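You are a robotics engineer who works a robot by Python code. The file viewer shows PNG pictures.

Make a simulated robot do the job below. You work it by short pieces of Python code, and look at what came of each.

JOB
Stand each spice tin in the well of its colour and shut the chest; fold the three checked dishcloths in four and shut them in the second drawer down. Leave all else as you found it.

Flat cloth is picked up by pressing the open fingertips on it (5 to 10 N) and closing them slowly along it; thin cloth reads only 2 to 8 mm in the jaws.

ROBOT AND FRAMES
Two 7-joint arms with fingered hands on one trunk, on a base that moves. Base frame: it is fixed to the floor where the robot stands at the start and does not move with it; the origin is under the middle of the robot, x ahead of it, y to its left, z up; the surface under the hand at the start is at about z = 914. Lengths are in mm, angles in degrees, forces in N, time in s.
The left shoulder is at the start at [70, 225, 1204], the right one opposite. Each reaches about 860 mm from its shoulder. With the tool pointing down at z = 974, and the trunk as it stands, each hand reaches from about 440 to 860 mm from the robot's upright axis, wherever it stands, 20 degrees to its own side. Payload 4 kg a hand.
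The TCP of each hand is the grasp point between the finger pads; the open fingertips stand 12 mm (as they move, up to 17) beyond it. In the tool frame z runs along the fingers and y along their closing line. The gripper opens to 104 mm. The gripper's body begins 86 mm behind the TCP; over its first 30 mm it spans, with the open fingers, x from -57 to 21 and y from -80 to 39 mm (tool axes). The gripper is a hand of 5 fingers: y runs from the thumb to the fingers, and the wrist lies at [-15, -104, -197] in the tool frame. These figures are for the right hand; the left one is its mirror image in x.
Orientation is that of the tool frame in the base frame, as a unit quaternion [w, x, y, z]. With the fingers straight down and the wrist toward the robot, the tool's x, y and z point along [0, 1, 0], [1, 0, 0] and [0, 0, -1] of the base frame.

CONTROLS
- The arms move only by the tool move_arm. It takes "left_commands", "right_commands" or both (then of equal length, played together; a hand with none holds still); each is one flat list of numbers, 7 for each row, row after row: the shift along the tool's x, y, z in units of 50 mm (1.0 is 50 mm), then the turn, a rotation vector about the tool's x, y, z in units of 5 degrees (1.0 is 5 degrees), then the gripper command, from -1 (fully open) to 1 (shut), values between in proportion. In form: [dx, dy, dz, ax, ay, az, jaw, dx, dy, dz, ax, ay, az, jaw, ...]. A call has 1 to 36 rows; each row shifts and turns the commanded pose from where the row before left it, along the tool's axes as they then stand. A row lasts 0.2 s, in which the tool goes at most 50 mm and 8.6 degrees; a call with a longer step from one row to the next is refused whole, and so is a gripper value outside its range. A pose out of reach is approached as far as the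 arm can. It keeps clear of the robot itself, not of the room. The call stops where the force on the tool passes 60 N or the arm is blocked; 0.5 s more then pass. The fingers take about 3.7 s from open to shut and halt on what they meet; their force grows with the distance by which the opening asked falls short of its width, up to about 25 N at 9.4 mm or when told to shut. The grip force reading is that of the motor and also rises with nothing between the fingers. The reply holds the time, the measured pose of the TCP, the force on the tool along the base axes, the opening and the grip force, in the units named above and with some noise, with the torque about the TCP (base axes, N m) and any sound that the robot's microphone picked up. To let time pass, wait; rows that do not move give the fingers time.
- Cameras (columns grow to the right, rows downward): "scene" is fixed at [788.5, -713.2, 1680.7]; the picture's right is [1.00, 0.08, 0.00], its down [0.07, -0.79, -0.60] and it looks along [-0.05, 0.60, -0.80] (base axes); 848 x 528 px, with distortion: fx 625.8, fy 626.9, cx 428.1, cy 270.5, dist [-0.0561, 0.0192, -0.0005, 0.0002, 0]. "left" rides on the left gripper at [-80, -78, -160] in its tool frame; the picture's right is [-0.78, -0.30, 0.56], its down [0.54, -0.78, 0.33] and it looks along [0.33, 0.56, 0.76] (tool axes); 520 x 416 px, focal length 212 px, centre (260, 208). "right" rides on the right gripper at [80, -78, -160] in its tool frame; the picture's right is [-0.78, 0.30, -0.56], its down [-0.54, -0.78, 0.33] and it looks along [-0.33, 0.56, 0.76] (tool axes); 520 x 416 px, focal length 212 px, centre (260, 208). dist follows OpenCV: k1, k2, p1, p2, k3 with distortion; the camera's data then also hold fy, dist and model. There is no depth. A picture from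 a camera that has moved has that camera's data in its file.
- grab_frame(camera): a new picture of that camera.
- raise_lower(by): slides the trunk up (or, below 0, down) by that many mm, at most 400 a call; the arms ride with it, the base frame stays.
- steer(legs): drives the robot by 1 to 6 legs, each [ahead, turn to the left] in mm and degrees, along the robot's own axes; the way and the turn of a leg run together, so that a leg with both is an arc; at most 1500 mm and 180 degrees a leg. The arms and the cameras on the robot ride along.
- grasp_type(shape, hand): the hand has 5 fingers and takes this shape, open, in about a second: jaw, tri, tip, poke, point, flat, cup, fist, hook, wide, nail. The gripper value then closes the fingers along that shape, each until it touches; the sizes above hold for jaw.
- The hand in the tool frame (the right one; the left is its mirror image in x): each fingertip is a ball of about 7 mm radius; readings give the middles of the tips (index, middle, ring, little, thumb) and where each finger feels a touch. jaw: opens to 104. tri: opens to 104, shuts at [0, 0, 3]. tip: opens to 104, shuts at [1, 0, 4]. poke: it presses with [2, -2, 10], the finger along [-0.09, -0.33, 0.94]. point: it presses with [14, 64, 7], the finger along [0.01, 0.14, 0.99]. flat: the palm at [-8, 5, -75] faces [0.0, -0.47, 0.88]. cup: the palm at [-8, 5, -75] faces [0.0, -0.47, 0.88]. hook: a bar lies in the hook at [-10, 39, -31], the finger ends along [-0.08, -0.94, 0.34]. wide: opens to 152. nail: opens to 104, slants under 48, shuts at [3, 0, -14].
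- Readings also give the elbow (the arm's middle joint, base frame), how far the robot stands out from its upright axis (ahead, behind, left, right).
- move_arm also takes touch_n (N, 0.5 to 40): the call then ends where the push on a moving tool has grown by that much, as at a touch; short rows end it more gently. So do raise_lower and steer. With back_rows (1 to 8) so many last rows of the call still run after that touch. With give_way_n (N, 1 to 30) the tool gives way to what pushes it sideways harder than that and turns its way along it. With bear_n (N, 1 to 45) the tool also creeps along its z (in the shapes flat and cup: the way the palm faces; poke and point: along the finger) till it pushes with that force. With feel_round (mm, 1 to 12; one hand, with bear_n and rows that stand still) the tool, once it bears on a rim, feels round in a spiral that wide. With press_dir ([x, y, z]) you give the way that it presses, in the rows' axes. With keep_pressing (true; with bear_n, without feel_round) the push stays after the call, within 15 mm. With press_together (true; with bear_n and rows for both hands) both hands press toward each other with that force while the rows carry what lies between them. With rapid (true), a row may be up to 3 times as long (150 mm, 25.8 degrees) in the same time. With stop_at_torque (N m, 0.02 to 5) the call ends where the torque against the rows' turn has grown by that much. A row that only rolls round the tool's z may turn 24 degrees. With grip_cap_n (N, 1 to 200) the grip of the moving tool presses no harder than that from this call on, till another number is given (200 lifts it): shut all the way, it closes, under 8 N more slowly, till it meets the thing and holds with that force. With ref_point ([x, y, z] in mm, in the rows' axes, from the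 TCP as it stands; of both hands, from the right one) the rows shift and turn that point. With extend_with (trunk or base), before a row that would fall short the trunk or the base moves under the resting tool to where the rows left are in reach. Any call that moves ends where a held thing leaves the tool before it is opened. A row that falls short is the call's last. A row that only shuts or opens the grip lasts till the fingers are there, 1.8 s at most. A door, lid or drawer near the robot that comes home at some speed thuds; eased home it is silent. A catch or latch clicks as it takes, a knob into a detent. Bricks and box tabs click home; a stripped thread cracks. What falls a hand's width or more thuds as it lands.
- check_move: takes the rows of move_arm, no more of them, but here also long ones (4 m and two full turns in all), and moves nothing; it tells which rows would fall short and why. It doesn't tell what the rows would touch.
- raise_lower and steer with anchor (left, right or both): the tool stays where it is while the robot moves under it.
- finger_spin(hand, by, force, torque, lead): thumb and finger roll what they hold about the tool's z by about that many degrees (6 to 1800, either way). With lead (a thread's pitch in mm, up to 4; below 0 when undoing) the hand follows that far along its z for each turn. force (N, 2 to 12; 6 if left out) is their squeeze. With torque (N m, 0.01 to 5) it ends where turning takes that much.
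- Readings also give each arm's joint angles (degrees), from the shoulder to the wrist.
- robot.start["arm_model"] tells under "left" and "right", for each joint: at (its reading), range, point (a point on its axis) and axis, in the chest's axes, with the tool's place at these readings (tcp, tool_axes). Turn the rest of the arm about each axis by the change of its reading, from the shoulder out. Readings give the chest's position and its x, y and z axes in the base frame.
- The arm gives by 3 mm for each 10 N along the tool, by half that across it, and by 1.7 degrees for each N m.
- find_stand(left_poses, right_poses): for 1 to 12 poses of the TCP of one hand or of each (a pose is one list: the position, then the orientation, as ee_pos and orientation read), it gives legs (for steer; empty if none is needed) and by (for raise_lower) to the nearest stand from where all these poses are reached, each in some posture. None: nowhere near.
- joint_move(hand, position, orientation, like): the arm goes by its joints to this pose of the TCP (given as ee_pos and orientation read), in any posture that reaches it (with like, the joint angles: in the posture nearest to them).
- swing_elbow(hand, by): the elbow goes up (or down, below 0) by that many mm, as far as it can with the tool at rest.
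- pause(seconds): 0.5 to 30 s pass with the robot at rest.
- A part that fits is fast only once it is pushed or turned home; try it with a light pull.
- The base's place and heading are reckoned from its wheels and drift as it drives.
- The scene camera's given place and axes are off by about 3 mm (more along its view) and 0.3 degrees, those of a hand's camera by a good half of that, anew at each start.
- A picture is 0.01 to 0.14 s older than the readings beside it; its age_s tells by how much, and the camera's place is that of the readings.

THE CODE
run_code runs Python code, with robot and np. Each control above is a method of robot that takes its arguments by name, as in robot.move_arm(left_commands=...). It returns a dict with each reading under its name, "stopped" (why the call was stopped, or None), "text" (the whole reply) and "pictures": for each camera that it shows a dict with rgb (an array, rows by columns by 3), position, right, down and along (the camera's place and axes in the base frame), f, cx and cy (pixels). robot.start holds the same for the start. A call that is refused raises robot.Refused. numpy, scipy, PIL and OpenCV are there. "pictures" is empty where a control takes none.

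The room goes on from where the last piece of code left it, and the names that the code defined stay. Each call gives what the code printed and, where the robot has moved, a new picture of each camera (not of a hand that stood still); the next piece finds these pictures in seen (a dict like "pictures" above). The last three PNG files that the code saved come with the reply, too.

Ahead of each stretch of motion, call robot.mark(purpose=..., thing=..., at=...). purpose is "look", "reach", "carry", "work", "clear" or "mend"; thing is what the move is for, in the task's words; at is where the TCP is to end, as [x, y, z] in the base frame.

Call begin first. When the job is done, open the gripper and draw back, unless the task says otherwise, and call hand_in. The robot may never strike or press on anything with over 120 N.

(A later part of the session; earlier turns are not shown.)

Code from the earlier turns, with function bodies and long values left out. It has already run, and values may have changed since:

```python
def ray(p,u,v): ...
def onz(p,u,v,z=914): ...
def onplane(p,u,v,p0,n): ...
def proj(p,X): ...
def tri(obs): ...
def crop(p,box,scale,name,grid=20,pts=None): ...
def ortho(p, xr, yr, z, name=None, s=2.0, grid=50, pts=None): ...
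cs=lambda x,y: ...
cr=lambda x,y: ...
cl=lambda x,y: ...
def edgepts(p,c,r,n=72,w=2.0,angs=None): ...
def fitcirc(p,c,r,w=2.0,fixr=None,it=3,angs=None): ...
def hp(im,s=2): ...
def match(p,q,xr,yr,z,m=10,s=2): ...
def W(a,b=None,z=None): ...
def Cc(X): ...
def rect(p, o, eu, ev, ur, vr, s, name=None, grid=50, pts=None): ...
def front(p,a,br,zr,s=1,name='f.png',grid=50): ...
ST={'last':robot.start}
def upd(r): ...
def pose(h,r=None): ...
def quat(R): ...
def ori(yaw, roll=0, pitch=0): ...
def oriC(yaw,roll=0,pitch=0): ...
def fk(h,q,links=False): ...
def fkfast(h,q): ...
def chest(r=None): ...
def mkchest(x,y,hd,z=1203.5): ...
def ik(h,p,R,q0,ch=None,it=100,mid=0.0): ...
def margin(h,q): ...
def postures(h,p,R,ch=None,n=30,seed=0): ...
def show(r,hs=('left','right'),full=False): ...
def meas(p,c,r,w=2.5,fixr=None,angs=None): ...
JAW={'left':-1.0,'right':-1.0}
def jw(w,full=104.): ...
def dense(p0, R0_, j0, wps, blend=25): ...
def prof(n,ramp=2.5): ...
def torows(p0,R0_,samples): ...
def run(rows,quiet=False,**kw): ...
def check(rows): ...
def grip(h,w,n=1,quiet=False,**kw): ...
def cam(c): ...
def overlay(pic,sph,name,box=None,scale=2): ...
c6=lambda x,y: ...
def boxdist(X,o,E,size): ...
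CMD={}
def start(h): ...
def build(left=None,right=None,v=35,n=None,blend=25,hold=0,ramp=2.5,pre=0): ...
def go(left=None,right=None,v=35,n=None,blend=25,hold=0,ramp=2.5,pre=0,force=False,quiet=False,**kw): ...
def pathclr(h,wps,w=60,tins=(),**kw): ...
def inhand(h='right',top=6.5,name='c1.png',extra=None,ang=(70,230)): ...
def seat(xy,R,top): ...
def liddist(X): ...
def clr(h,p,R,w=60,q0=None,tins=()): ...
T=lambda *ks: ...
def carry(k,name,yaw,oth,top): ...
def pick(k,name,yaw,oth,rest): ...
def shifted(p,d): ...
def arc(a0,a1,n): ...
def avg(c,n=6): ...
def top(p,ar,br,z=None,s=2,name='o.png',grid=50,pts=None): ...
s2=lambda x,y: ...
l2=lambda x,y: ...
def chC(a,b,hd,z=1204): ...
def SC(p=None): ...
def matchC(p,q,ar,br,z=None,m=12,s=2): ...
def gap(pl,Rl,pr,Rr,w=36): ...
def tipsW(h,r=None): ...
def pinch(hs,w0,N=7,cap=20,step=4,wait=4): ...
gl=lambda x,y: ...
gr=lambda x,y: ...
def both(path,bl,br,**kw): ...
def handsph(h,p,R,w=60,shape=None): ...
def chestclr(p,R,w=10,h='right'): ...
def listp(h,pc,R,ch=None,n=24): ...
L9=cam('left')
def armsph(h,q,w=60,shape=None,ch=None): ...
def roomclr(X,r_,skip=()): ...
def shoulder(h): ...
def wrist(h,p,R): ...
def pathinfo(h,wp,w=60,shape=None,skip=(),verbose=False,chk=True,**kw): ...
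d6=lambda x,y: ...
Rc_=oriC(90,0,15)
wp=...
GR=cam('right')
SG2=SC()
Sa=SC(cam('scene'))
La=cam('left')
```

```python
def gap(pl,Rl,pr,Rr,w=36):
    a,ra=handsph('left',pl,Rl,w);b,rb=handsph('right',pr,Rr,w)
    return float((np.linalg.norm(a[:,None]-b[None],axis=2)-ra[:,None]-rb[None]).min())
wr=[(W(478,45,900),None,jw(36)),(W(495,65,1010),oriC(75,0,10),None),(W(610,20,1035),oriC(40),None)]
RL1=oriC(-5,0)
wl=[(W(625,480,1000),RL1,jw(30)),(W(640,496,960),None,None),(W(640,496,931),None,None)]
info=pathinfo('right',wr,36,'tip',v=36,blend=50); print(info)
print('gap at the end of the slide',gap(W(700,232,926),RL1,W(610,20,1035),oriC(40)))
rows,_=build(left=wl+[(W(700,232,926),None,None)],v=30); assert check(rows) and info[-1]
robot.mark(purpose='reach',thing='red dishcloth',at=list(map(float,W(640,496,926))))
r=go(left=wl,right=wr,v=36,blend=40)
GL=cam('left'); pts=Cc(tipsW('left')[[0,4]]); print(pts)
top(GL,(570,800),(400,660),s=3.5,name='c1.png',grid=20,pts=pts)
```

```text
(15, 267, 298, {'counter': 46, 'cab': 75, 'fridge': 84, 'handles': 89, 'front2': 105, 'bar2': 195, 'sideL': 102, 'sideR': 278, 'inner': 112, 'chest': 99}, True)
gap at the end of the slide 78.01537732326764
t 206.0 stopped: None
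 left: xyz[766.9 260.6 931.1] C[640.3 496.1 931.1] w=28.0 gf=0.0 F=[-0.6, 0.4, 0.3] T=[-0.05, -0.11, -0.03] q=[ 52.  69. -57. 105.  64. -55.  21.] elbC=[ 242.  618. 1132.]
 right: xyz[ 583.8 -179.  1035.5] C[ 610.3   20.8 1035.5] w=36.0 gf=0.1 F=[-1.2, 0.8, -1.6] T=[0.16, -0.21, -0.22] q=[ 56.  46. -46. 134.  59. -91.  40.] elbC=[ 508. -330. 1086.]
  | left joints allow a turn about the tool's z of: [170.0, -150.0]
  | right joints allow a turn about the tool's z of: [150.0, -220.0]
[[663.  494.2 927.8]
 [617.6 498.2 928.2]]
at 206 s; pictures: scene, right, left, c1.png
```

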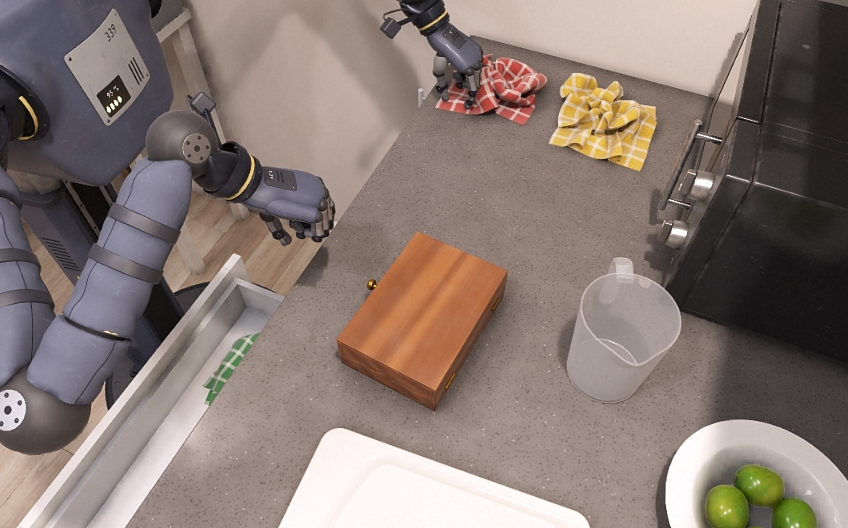

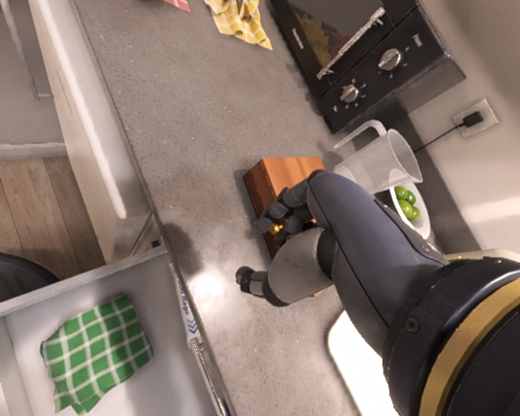

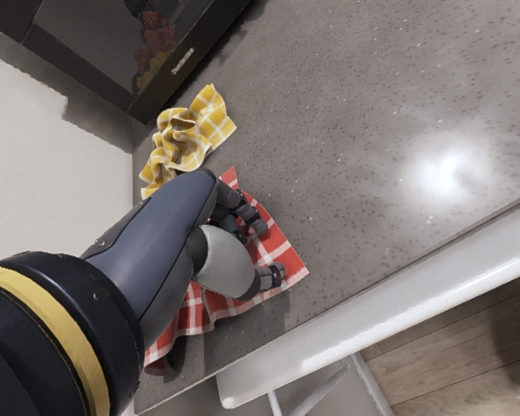

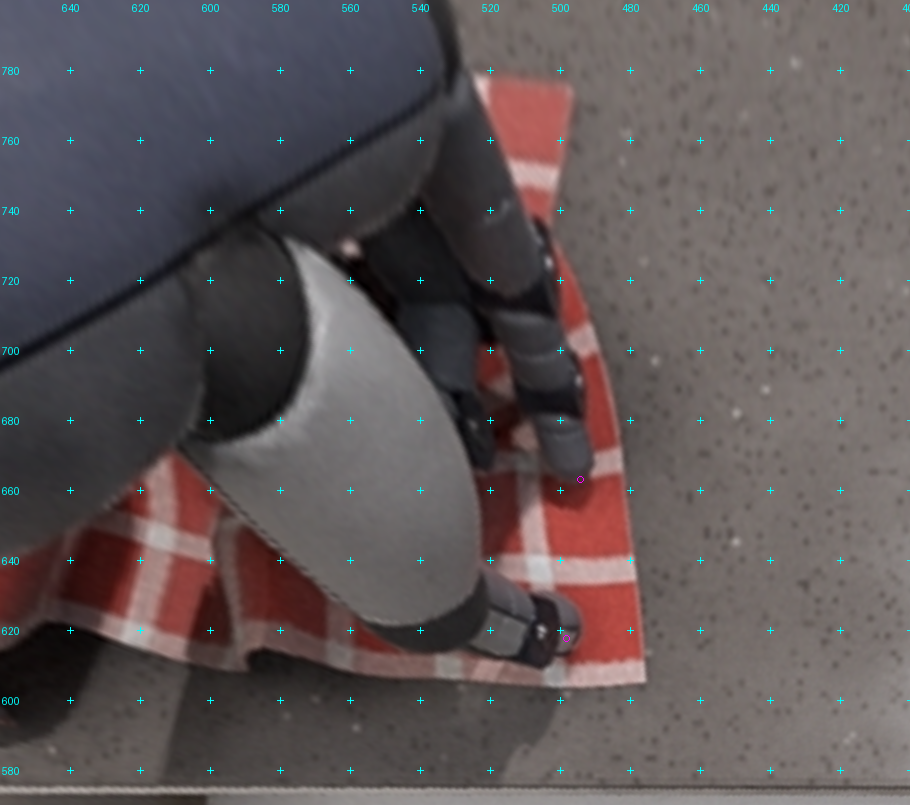

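```python
robot.mark(purpose='work',thing='red dishcloth',at=list(map(float,W(700,232,926))))
r=go(left=[(W(700,232,931),RL1,None)],v=18,pre=4,bear_n=5,ramp=3)
Sa=SC(); top(Sa,(560,1050),(120,740),s=2,name='c1.png')
```

```text
t 210.8 stopped: None
 left: xyz[737.3  -7.8 926.1] C[699.7 232.7 926.1] w=19.5 gf=0.4 F=[-1.4, 3.6, 7.1] T=[-0.12, -0.11, -0.26] q=[ 57.  30. -64. 105.  37. -80.  49.] elbC=[ 408.  494. 1055.]
  | left_touch: [-, -, -, -, [-2.1, -19.2, 12.2]]
  | left joints allow a turn about the tool's z of: [190.0, -140.0]
at 211 s; pictures: scene, left, c1.png
```

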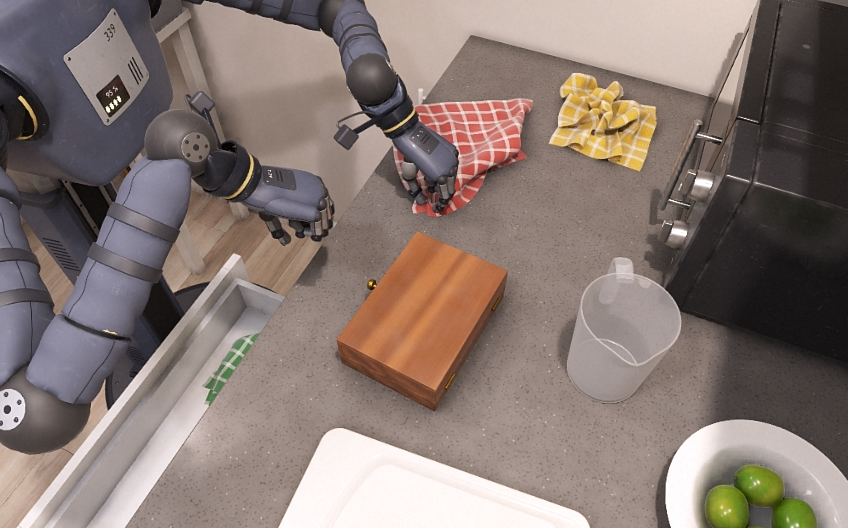

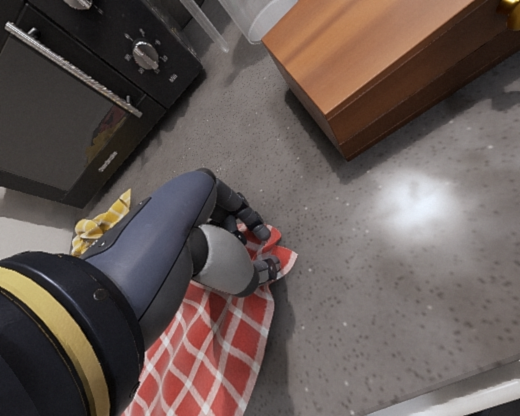

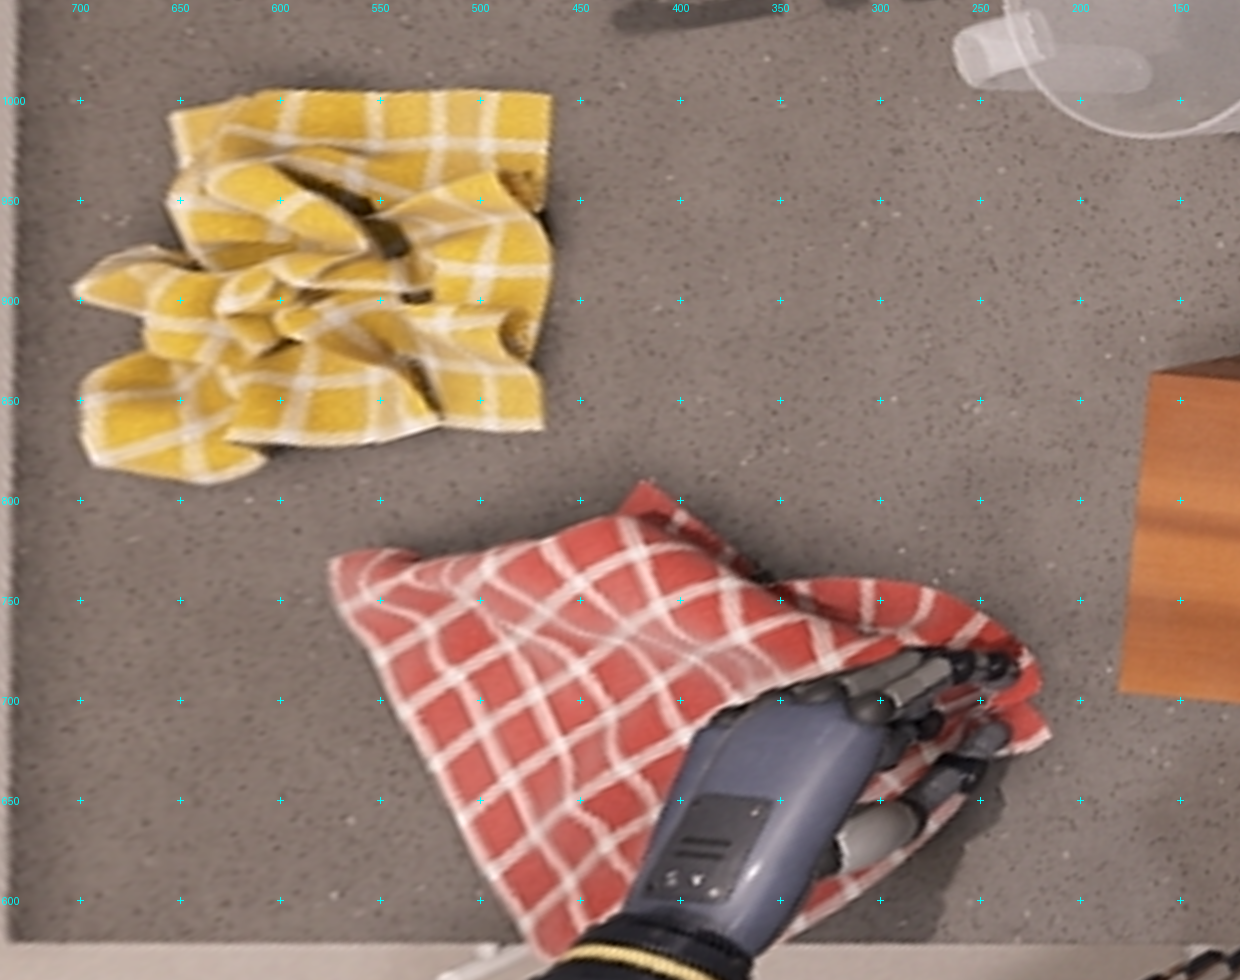

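```python
CMD.clear()
robot.mark(purpose='reach',thing='red dishcloth',at=list(map(float,W(705,238,927))))
wl=[(W(700,233,965),RL1,jw(36)),(W(660,380,1020),None,None),(W(640,450,1030),oriC(5),None)]
wr=[(W(615,35,1035),None,None),(W(665,170,1020),oriC(45),None),(W(703,236,975),None,None)]
rows,sam=build(wl,wr,v=24,blend=30); print(min(gap(a[0],a[1],b[0],b[1]) for a,b in zip(sam['left'],sam['right'])),min(chestclr(p,R,36)[0] for p,R,_ in sam['right']))
r=go(wl,wr,v=24,blend=30)
GL=cam('left');GR=cam('right'); pts=Cc(tipsW('right')[[0,4]]); print(pts)
top(GR,(600,800),(170,370),s=4,name='c1.png',grid=20,pts=pts); top(GL,(480,850),(180,600),s=2.3,name='c2.png')
```

```text
58.1182608490804 69.1
t 213.9 stopped: None
 left: xyz[ 752.4  216.4 1027.6] C[ 641.   449.6 1027.6] w=35.5 gf=0.0 F=[-0.7, 0.7, -1.4] T=[-0.14, -0.31, -0.15] q=[ 58.  62. -47. 114.  59. -80.  38.] elbC=[ 285.  607. 1128.]
 right: xyz[742.4  -6.2 973.2] C[704.  235.8 973.2] w=36.0 gf=0.0 F=[-1.3, -0.1, -1.4] T=[0.22, -0.27, -0.14] q=[ 64.  10. -62.  91.  43. -80.  32.] elbC=[ 565. -131. 1069.]
  | left joints allow a turn about the tool's z of: [190.0, -140.0]
  | right joints allow a turn about the tool's z of: [110.0, -100.0]
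[[721.5 253.4 968.8]
 [686.2 217.5 969.8]]
at 214 s; pictures: scene, right, left, c1.png, c2.png
```

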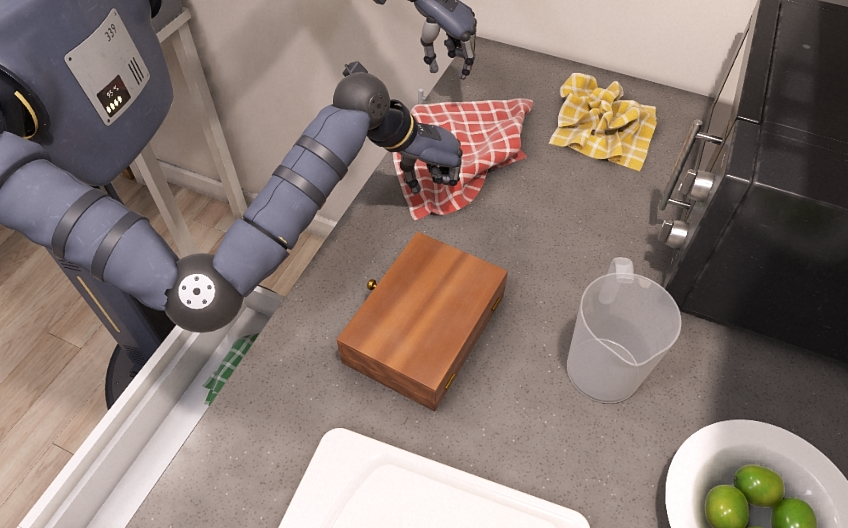

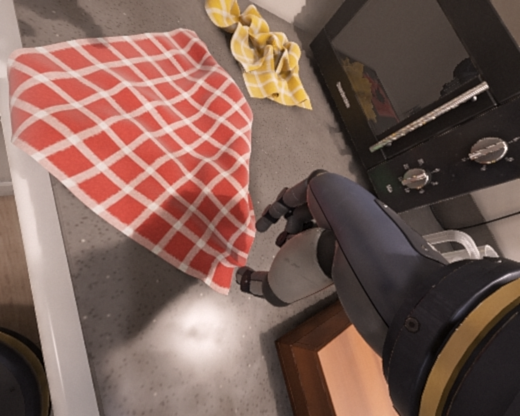

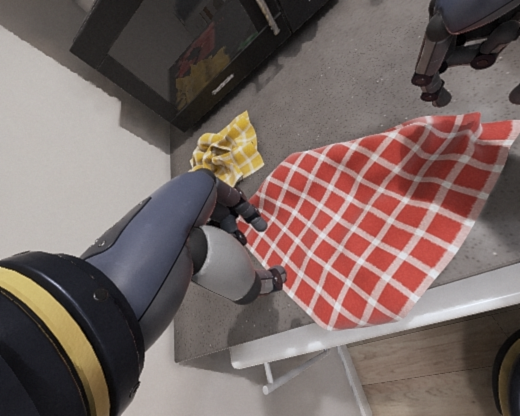

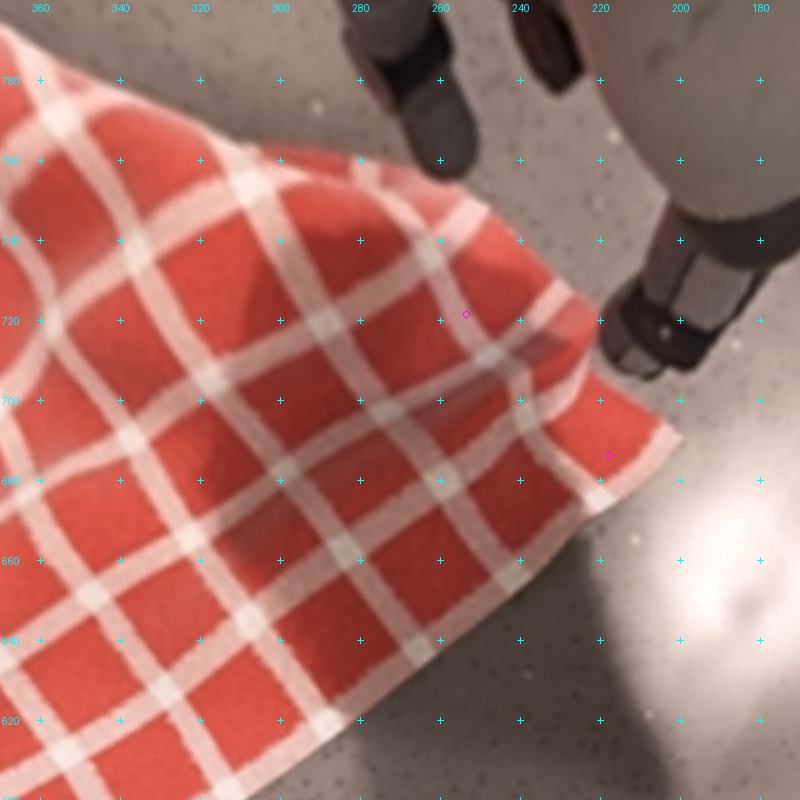

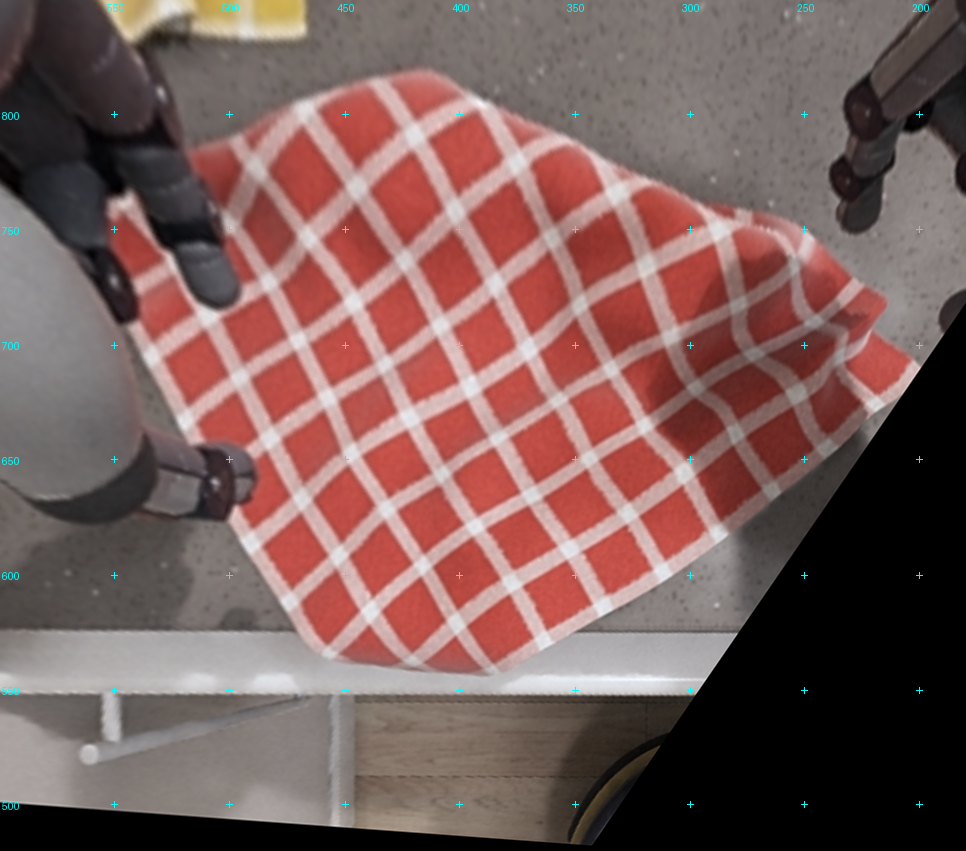

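```python
r=go(right=[(W(707,235,931),oriC(45),None)],v=12,quiet=True)
robot.mark(purpose='work',thing='red dishcloth',at=list(map(float,W(830,190,985))))
r=pinch(['right'],36,wait=3,step=6); print(r['right_fingertips'])
r=go(right=[(W(715,232,955),oriC(45),None),(W(830,192,985),oriC(48),None)],v=18,blend=15)
GL=cam('left');GR=cam('right')
top(GL,(540,850),(180,600),s=2.3,name='c1.png'); crop(GR,(170,170,320,330),5,'c2.png')
```

```text
t 218.9 stopped: None
 right: xyz[745.1  -7.6 924.9] C[707.  235.4 924.9] w=11.0 gf=19.9 F=[-0.9, -0.1, 7.5] T=[0.28, -0.19, -0.2] q=[ 59.  11. -64.  88.  39. -74.  31.] elbC=[ 553. -137. 1045.]
  | left_mean force: [-0.71, 0.51, -0.95]
  | right_mean force: [-1.3, 0.75, 5.32]
  | right_touch: [[4.7, 8.7, 10.7], -, -, -, -]
  | right joints allow a turn about the tool's z of: [80.0, -100.0]
[[2.6, 8.0, 2.0], [-9.4, -2.5, -58.0], [-24.7, -4.8, -64.9], [-37.6, -5.2, -70.2], [1.4, -5.2, 1.4]]
t 221.4 stopped: None
 right: xyz[847.5 -88.6 978.6] C[830.2 192.1 978.6] w=10.5 gf=20.1 F=[-0.5, 0.8, -2.2] T=[0.07, -0.08, -0.2] q=[ 70.  10. -56.  64.  54. -69.   5.] elbC=[ 577. -126. 1102.]
  | right joints allow a turn about the tool's z of: [90.0, -50.0]
at 222 s; pictures: scene, right, c1.png, c2.png
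```

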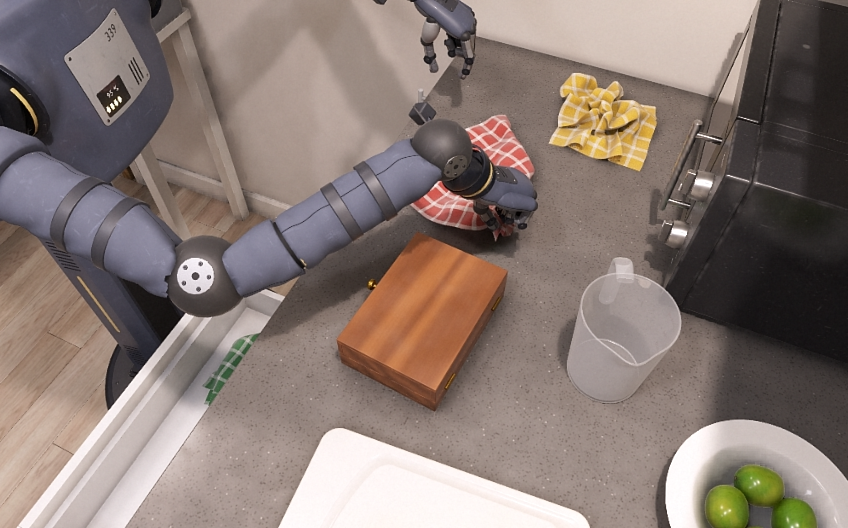

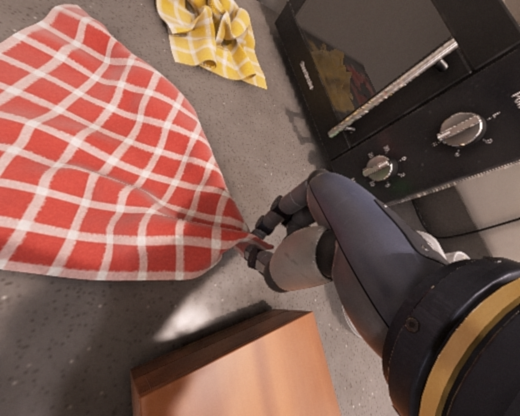

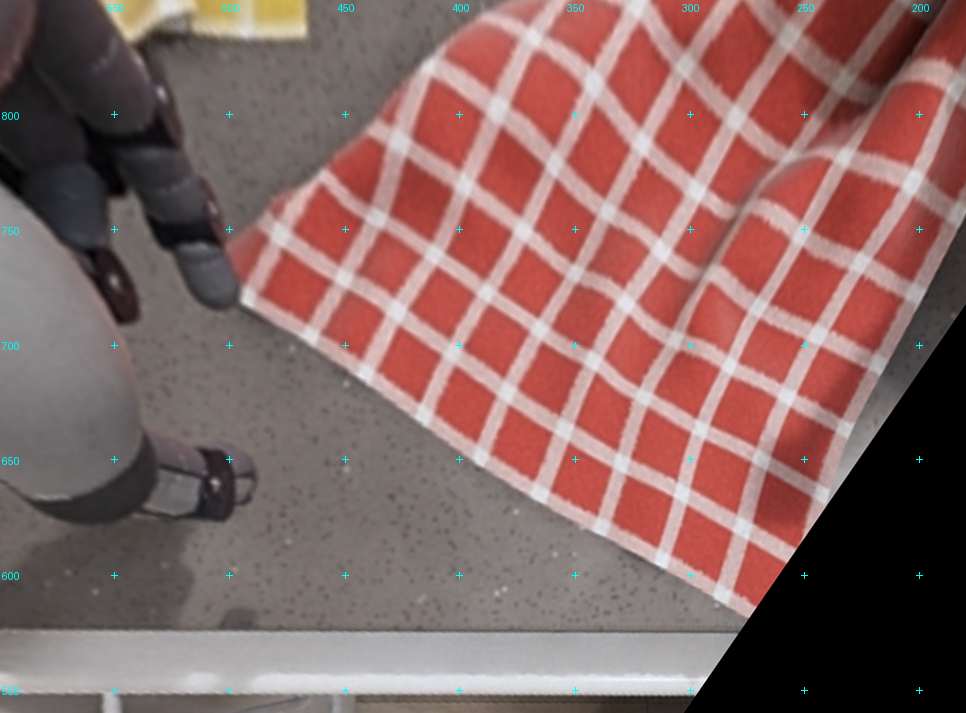

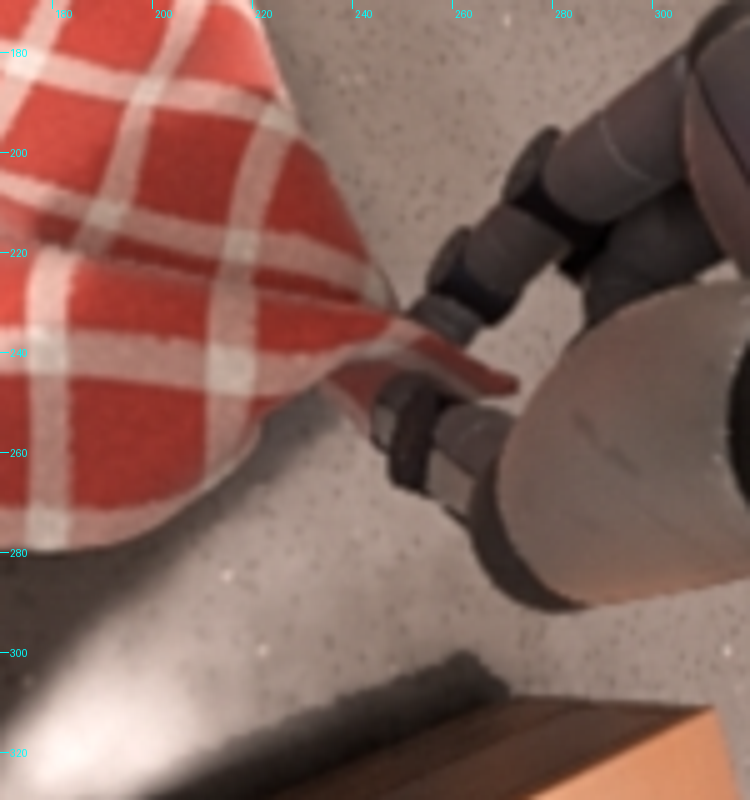

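```python
robot.mark(purpose='reach',thing='red dishcloth',at=list(map(float,W(606,284,927))))
wl=[(W(612,300,1000),oriC(55),None),(W(606,284,965),None,None)]
rows,sam=build(wl,None,v=30); print(check(rows),min(gap(p,R,*pose('right')) for p,R,_ in sam['left']))
r=go(wl,None,v=30)
GL=cam('left'); pts=Cc(tipsW('left')[[0,4]]); print(pts)
top(GL,(540,720),(200,380),s=4.5,name='c1.png',grid=20,pts=pts)
```

```text
True 39.52813412981148
t 225.0 stopped: None
 left: xyz[665.6  70.9 964.8] C[606.3 283.7 964.8] w=35.5 gf=0.1 F=[-2.5, 2.2, 0.7] T=[-0.35, -0.36, -0.33] q=[  85.   31.  -93.  118.   55. -111.  128.] elbC=[ 445.  503. 1182.]
  | left joints allow a turn about the tool's z of: [280.0, -50.0]
[[619.5 304.  959.7]
 [591.6 262.1 961.6]]
at 225 s; pictures: scene, left, c1.png
```

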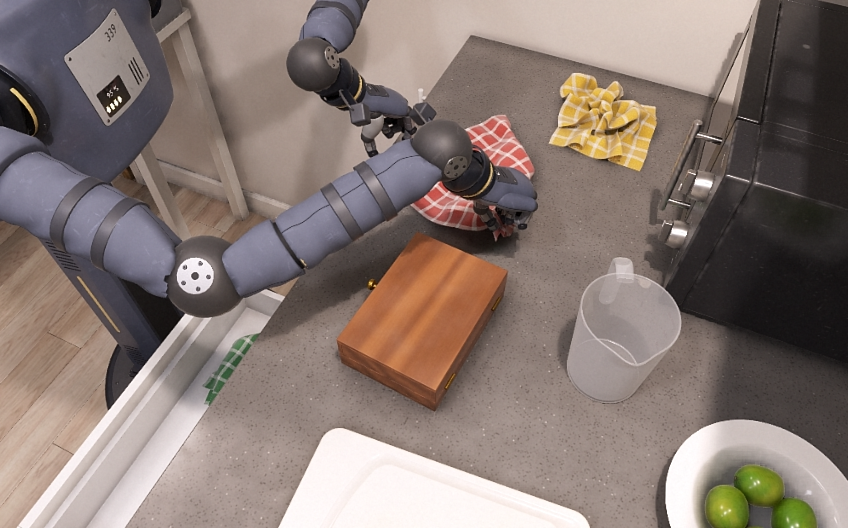

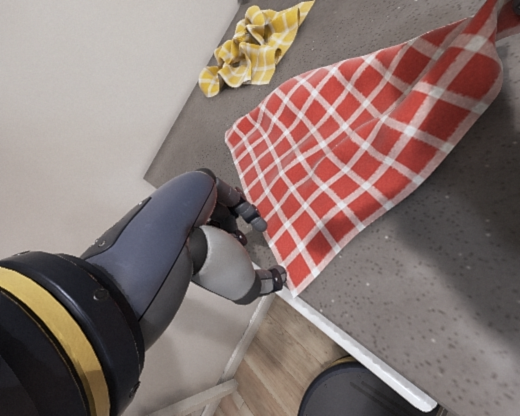

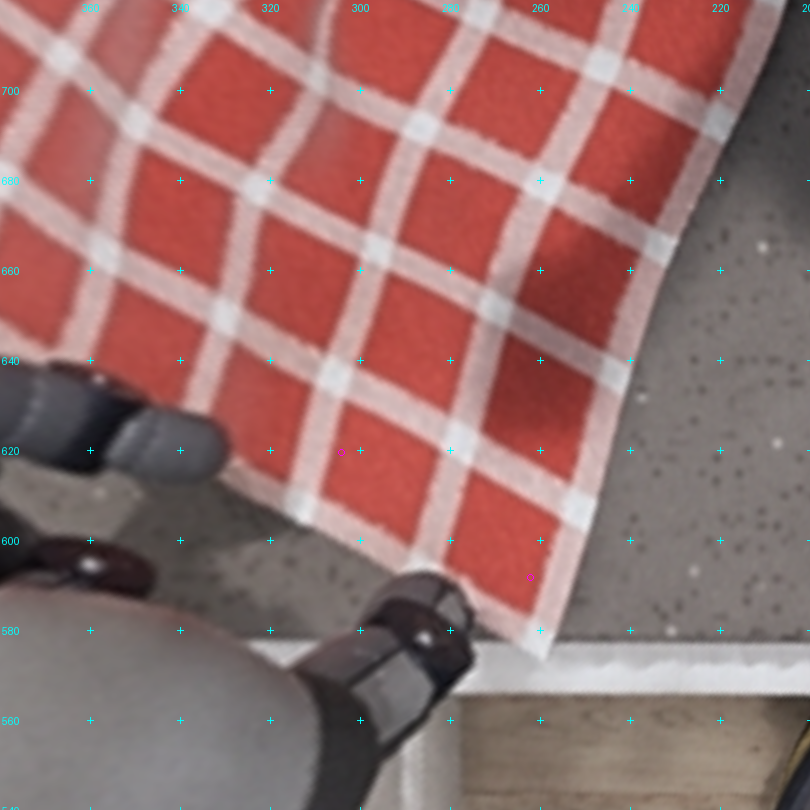

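```python
r=go(left=[(W(607.5,286,931),oriC(55),None)],v=12,quiet=True)
robot.mark(purpose='work',thing='red dishcloth',at=list(map(float,W(612,445,1203))))
r=pinch(['left'],36,wait=3,step=6); print(r['left_fingertips'])
def swing(c0,c1,zs,span1,yl,yr,n=6):
    pl,pr=Cc(pose('left')[0]),Cc(pose('right')[0]); d=pl-pr; an0=np.degrees(np.arctan2(d[1],d[0])); s0=np.hypot(d[0],d[1]); c0=(pl+pr)/2
    wl=[];wr=[]
    for t,zt in zip(np.linspace(0,1,n+1)[1:],zs):
        u=max(0,(t-1/n))/(1-1/n)
        an=np.radians(an0+(90-an0)*u); c=c0[:2]+(np.array(c1)-c0[:2])*u; s_=s0+(span1-s0)*u; e=np.array([np.cos(an),np.sin(an)])*s_/2
        wl.append((W(*(c+e),zt),oriC(yl[0]+(yl[1]-yl[0])*u),None)); wr.append((W(*(c-e),max(zt,pr[2])),oriC(yr[0]+(yr[1]-yr[0])*u),None))
    return wl,wr
wl,wr=swing(None,(612,320),(975,1030,1085,1135,1175,1206),248,(55,-15),(48,12))
rows,sam=build(wl,wr,v=24,blend=25); print(len(sam['left']),min(gap(a[0],a[1],b[0],b[1],10) for a,b in zip(sam['left'],sam['right'])),[round(np.linalg.norm(a[0]-b[0])) for a,b in zip(sam['left'],sam['right'])],check(rows))
```

```text
t 230.5 stopped: None
 left: xyz[668.1  71.9 925.1] C[608.3 285.5 925.1] w=9.5 gf=20.2 F=[-3.0, -0.4, 7.5] T=[-0.02, -0.38, -0.07] q=[  86.   30. -103.  116.   53. -103.  132.] elbC=[ 449.  500. 1187.]
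  | left_mean force: [-1.94, -0.05, 5.77]
  | right_mean force: [-0.87, 0.03, -1.21]
  | left joints allow a turn about the tool's z of: [100.0, -50.0]
[[-1.1, 6.4, 1.9], [8.0, -3.9, -58.0], [25.2, -4.7, -64.3], [37.1, -5.9, -69.7], [-0.9, -7.0, 1.5]]
21 27.665393713764388 [243, 237, 229, 227, 227, 229, 230, 232, 234, 235, 237, 238, 240, 241, 242, 244, 244, 245, 246, 247, 248] True
at 230 s; pictures: scene, left
```

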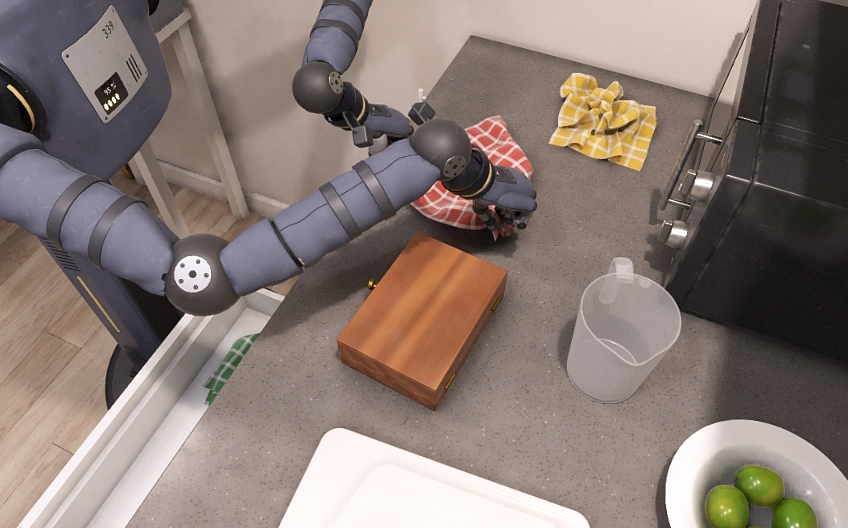

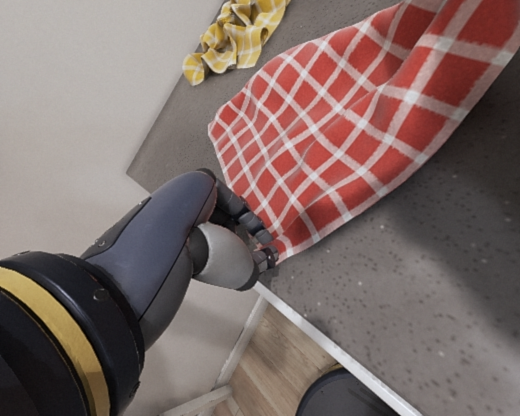

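```python
wl,wr=swing(None,(612,320),(978,1032,1087,1137,1177,1209),248,(55,-15),(48,12))
r=go(wl,wr,v=24,blend=25); print(r['right_fingertips'][0],r['left_fingertips'][0])
S10=SC(); GL=cam('left');GR=cam('right')
crop(S10,(300,0,520,280),4,'c1.png');crop(GL,(240,0,520,300),4,'c2.png');crop(GR,(0,0,290,300),4,'c3.png')
```

```text
t 235.2 stopped: None
 left: xyz[ 724.8  220.9 1205.2] C[ 613.4  444.8 1205.2] w=9.0 gf=20.4 F=[0.3, 1.1, -0.7] T=[-0.24, -0.09, -0.2] q=[116.  66. -88. 104.  98. -78.  15.] elbC=[ 265.  615. 1278.]
 right: xyz[ 643.8  -13.9 1208.1] C[ 613.3  196.5 1208.1] w=10.5 gf=20.2 F=[-0.7, 0.1, -3.0] T=[0.16, -0.34, -0.22] q=[ 108.   11.  -73.  101.   73. -105.   83.] elbC=[ 578. -130. 1315.]
  | left joints allow a turn about the tool's z of: [100.0, -160.0]
  | right joints allow a turn about the tool's z of: [80.0, -160.0]
[2.4, 8.1, 2.0] [-1.8, 7.5, 2.2]
at 237 s; pictures: scene, right, left, c1.png, c2.png, c3.png
```

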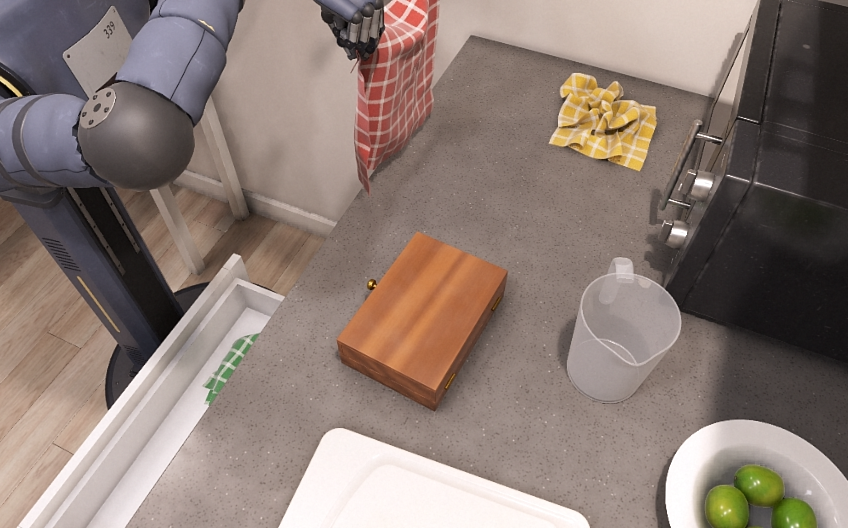

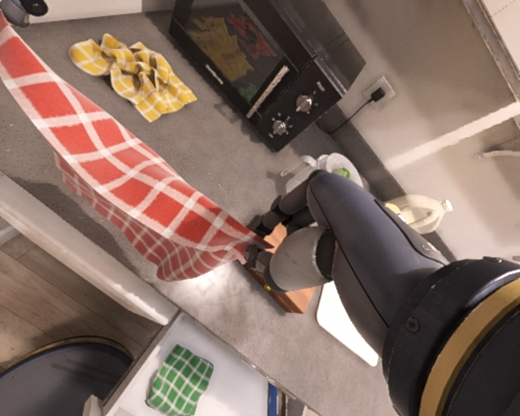

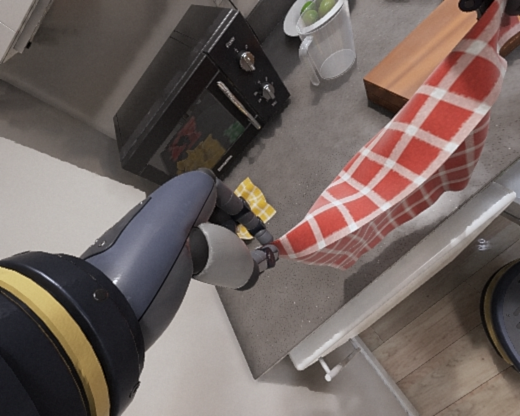

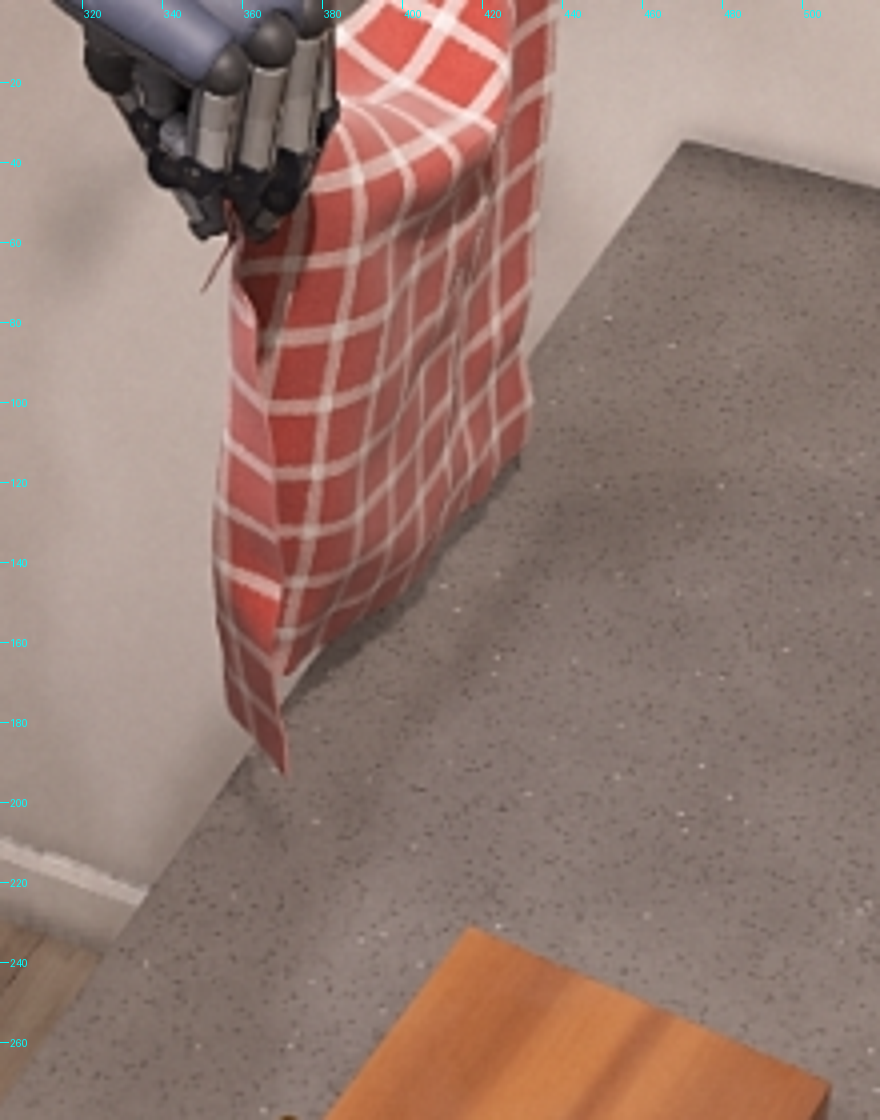

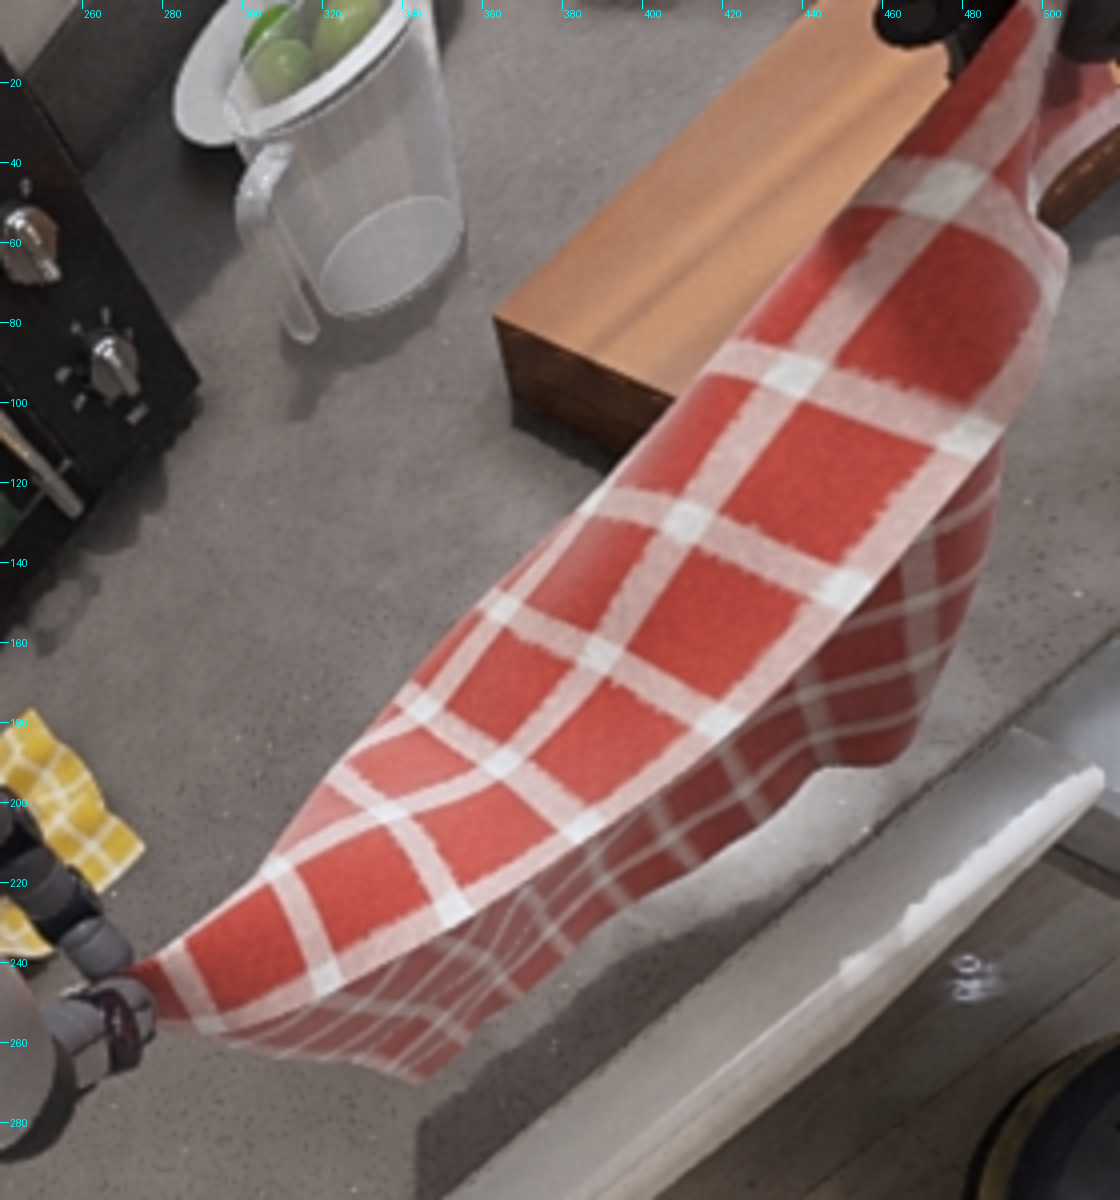

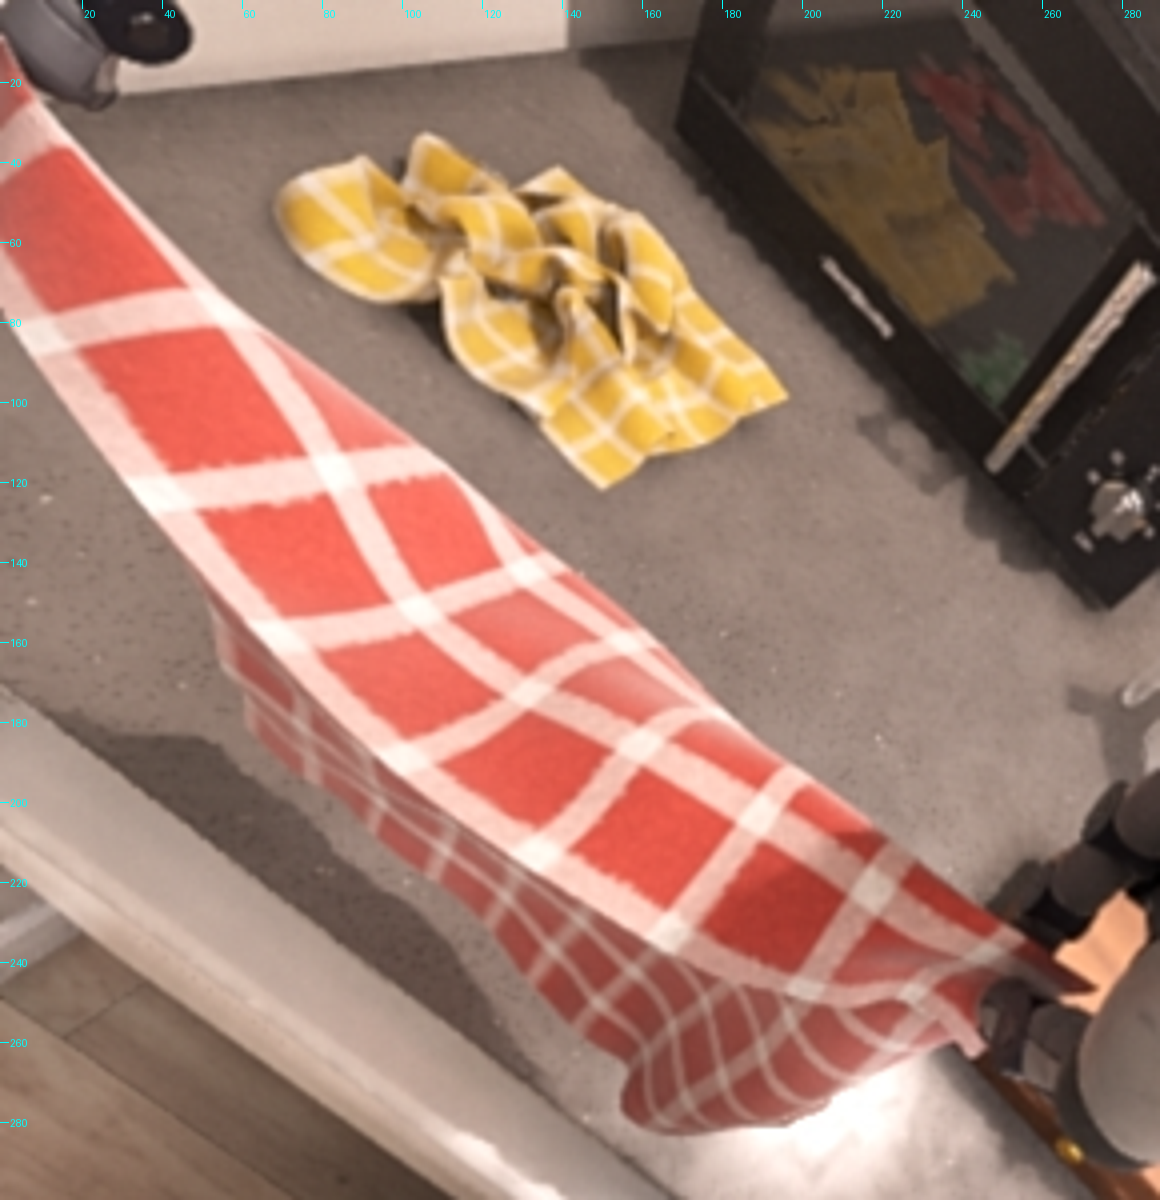

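```python
gl=lambda x,y:(240+x/4-.5,y/4-.5); gr=lambda x,y:(x/4-.5,y/4-.5)
pts={}
for nm,a,b in (('u1',(172,955),(40,130)),('u2',(280,868),(215,303)),('u3',(388,810),(338,473)),('u4',(497,765),(412,612)),('u5',(598,657),(530,695)),('u6',(685,520),(643,745)),('u7',(795,377),(765,808)),('u8',(945,190),(875,887))):
    X,e=tri([(GL,*gl(*a)),(GR,*gr(*b))]); pts[nm]=X; print(nm,Cc(X),e)
Xs=np.array(list(pts.values())); print(np.linalg.norm(np.diff(Xs,axis=0),axis=1))
tl=tipsW('left')[[0,4]].mean(0);tr_=tipsW('right')[[0,4]].mean(0)
print(np.linalg.norm(tl-pts['u1']),np.linalg.norm(tr_-pts['u8']),Cc(tl),Cc(tr_))
for z in (925,935,945): print(z,'corner',Cc(onz(S10,371.5,193.5,z)),'bulge',Cc(onz(GR,160,278,z)),'left corner',Cc(onz(S10,429,117,z)))
```

```text
u1 [ 607.4  426.7 1204.6] [0.1, 0.1]
u2 [ 608.4  397.2 1197.8] [0.7, 0.7]
u3 [ 607.8  371.5 1181.8] [0.4, 0.4]
u4 [ 602.   347.1 1169.2] [0.4, 0.4]
u5 [ 602.   317.6 1175.7] [0.4, 0.4]
u6 [ 603.6  292.2 1191. ] [0.5, 0.5]
u7 [ 605.8  265.3 1200.2] [1.7, 1.7]
u8 [ 603.5  238.4 1213.2] [0.9, 0.9]
[30.3 30.3 28.1 30.1 29.7 28.5 30. ]
17.80345281626861 41.722859272405564 [ 613.3  443.5 1203.3] [ 614.3  198.6 1206.4]
925 corner [605.  217.9 925. ] bulge [594.3 215.  925. ] left corner [613.3 436.4 925. ]
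935 corner [610.1 209.5 935. ] bulge [592.6 216.  935. ] left corner [618.2 425.1 935. ]
945 corner [615.1 201.1 945. ] bulge [590.9 217.  945. ] left corner [623.2 413.9 945. ]
at 237 s; pictures: none, as the robot has not moved
```

```python
BL,BR=453,185
r=go([(W(606,BL,1208),oriC(-15),None)],[(W(606,BR,1208),oriC(12),None)],v=8,quiet=True)
S10=SC(); crop(S10,(300,0,520,280),3,'c3.png')
r=both([(620,1186),(680,1150),(790,1055),(828,1032)],BL,BR,v=20,blend=20)
S11=SC(); GL=cam('left');GR=cam('right')
top(S11,(560,900),(100,520),s=2.5,name='c1.png'); top(GL,(560,900),(100,520),s=2.5,name='c2.png')
```

```text
t 245.1 stopped: None
 left: xyz[ 930.2  159.9 1032.3] C[ 827.5  454.  1032.3] w=9.0 gf=19.4 F=[-1.3, 0.1, -0.8] T=[-0.12, -0.2, -0.1] q=[ 93.  38. -92.  58.  96. -54.  -6.] elbC=[ 422.  532. 1221.]
 right: xyz[ 843.   -93.5 1031.2] C[ 827.5  186.  1031.2] w=10.5 gf=20.4 F=[-0.9, 0.5, -2.3] T=[0.11, -0.33, -0.05] q=[ 92.  12. -89.  70.  60. -72.  61.] elbC=[ 594. -131. 1219.]
  | left joints allow a turn about the tool's z of: [30.0, -110.0]
  | right joints allow a turn about the tool's z of: [60.0, -80.0]
at 245 s; pictures: scene, right, left, c3.png, c1.png, c2.png
```

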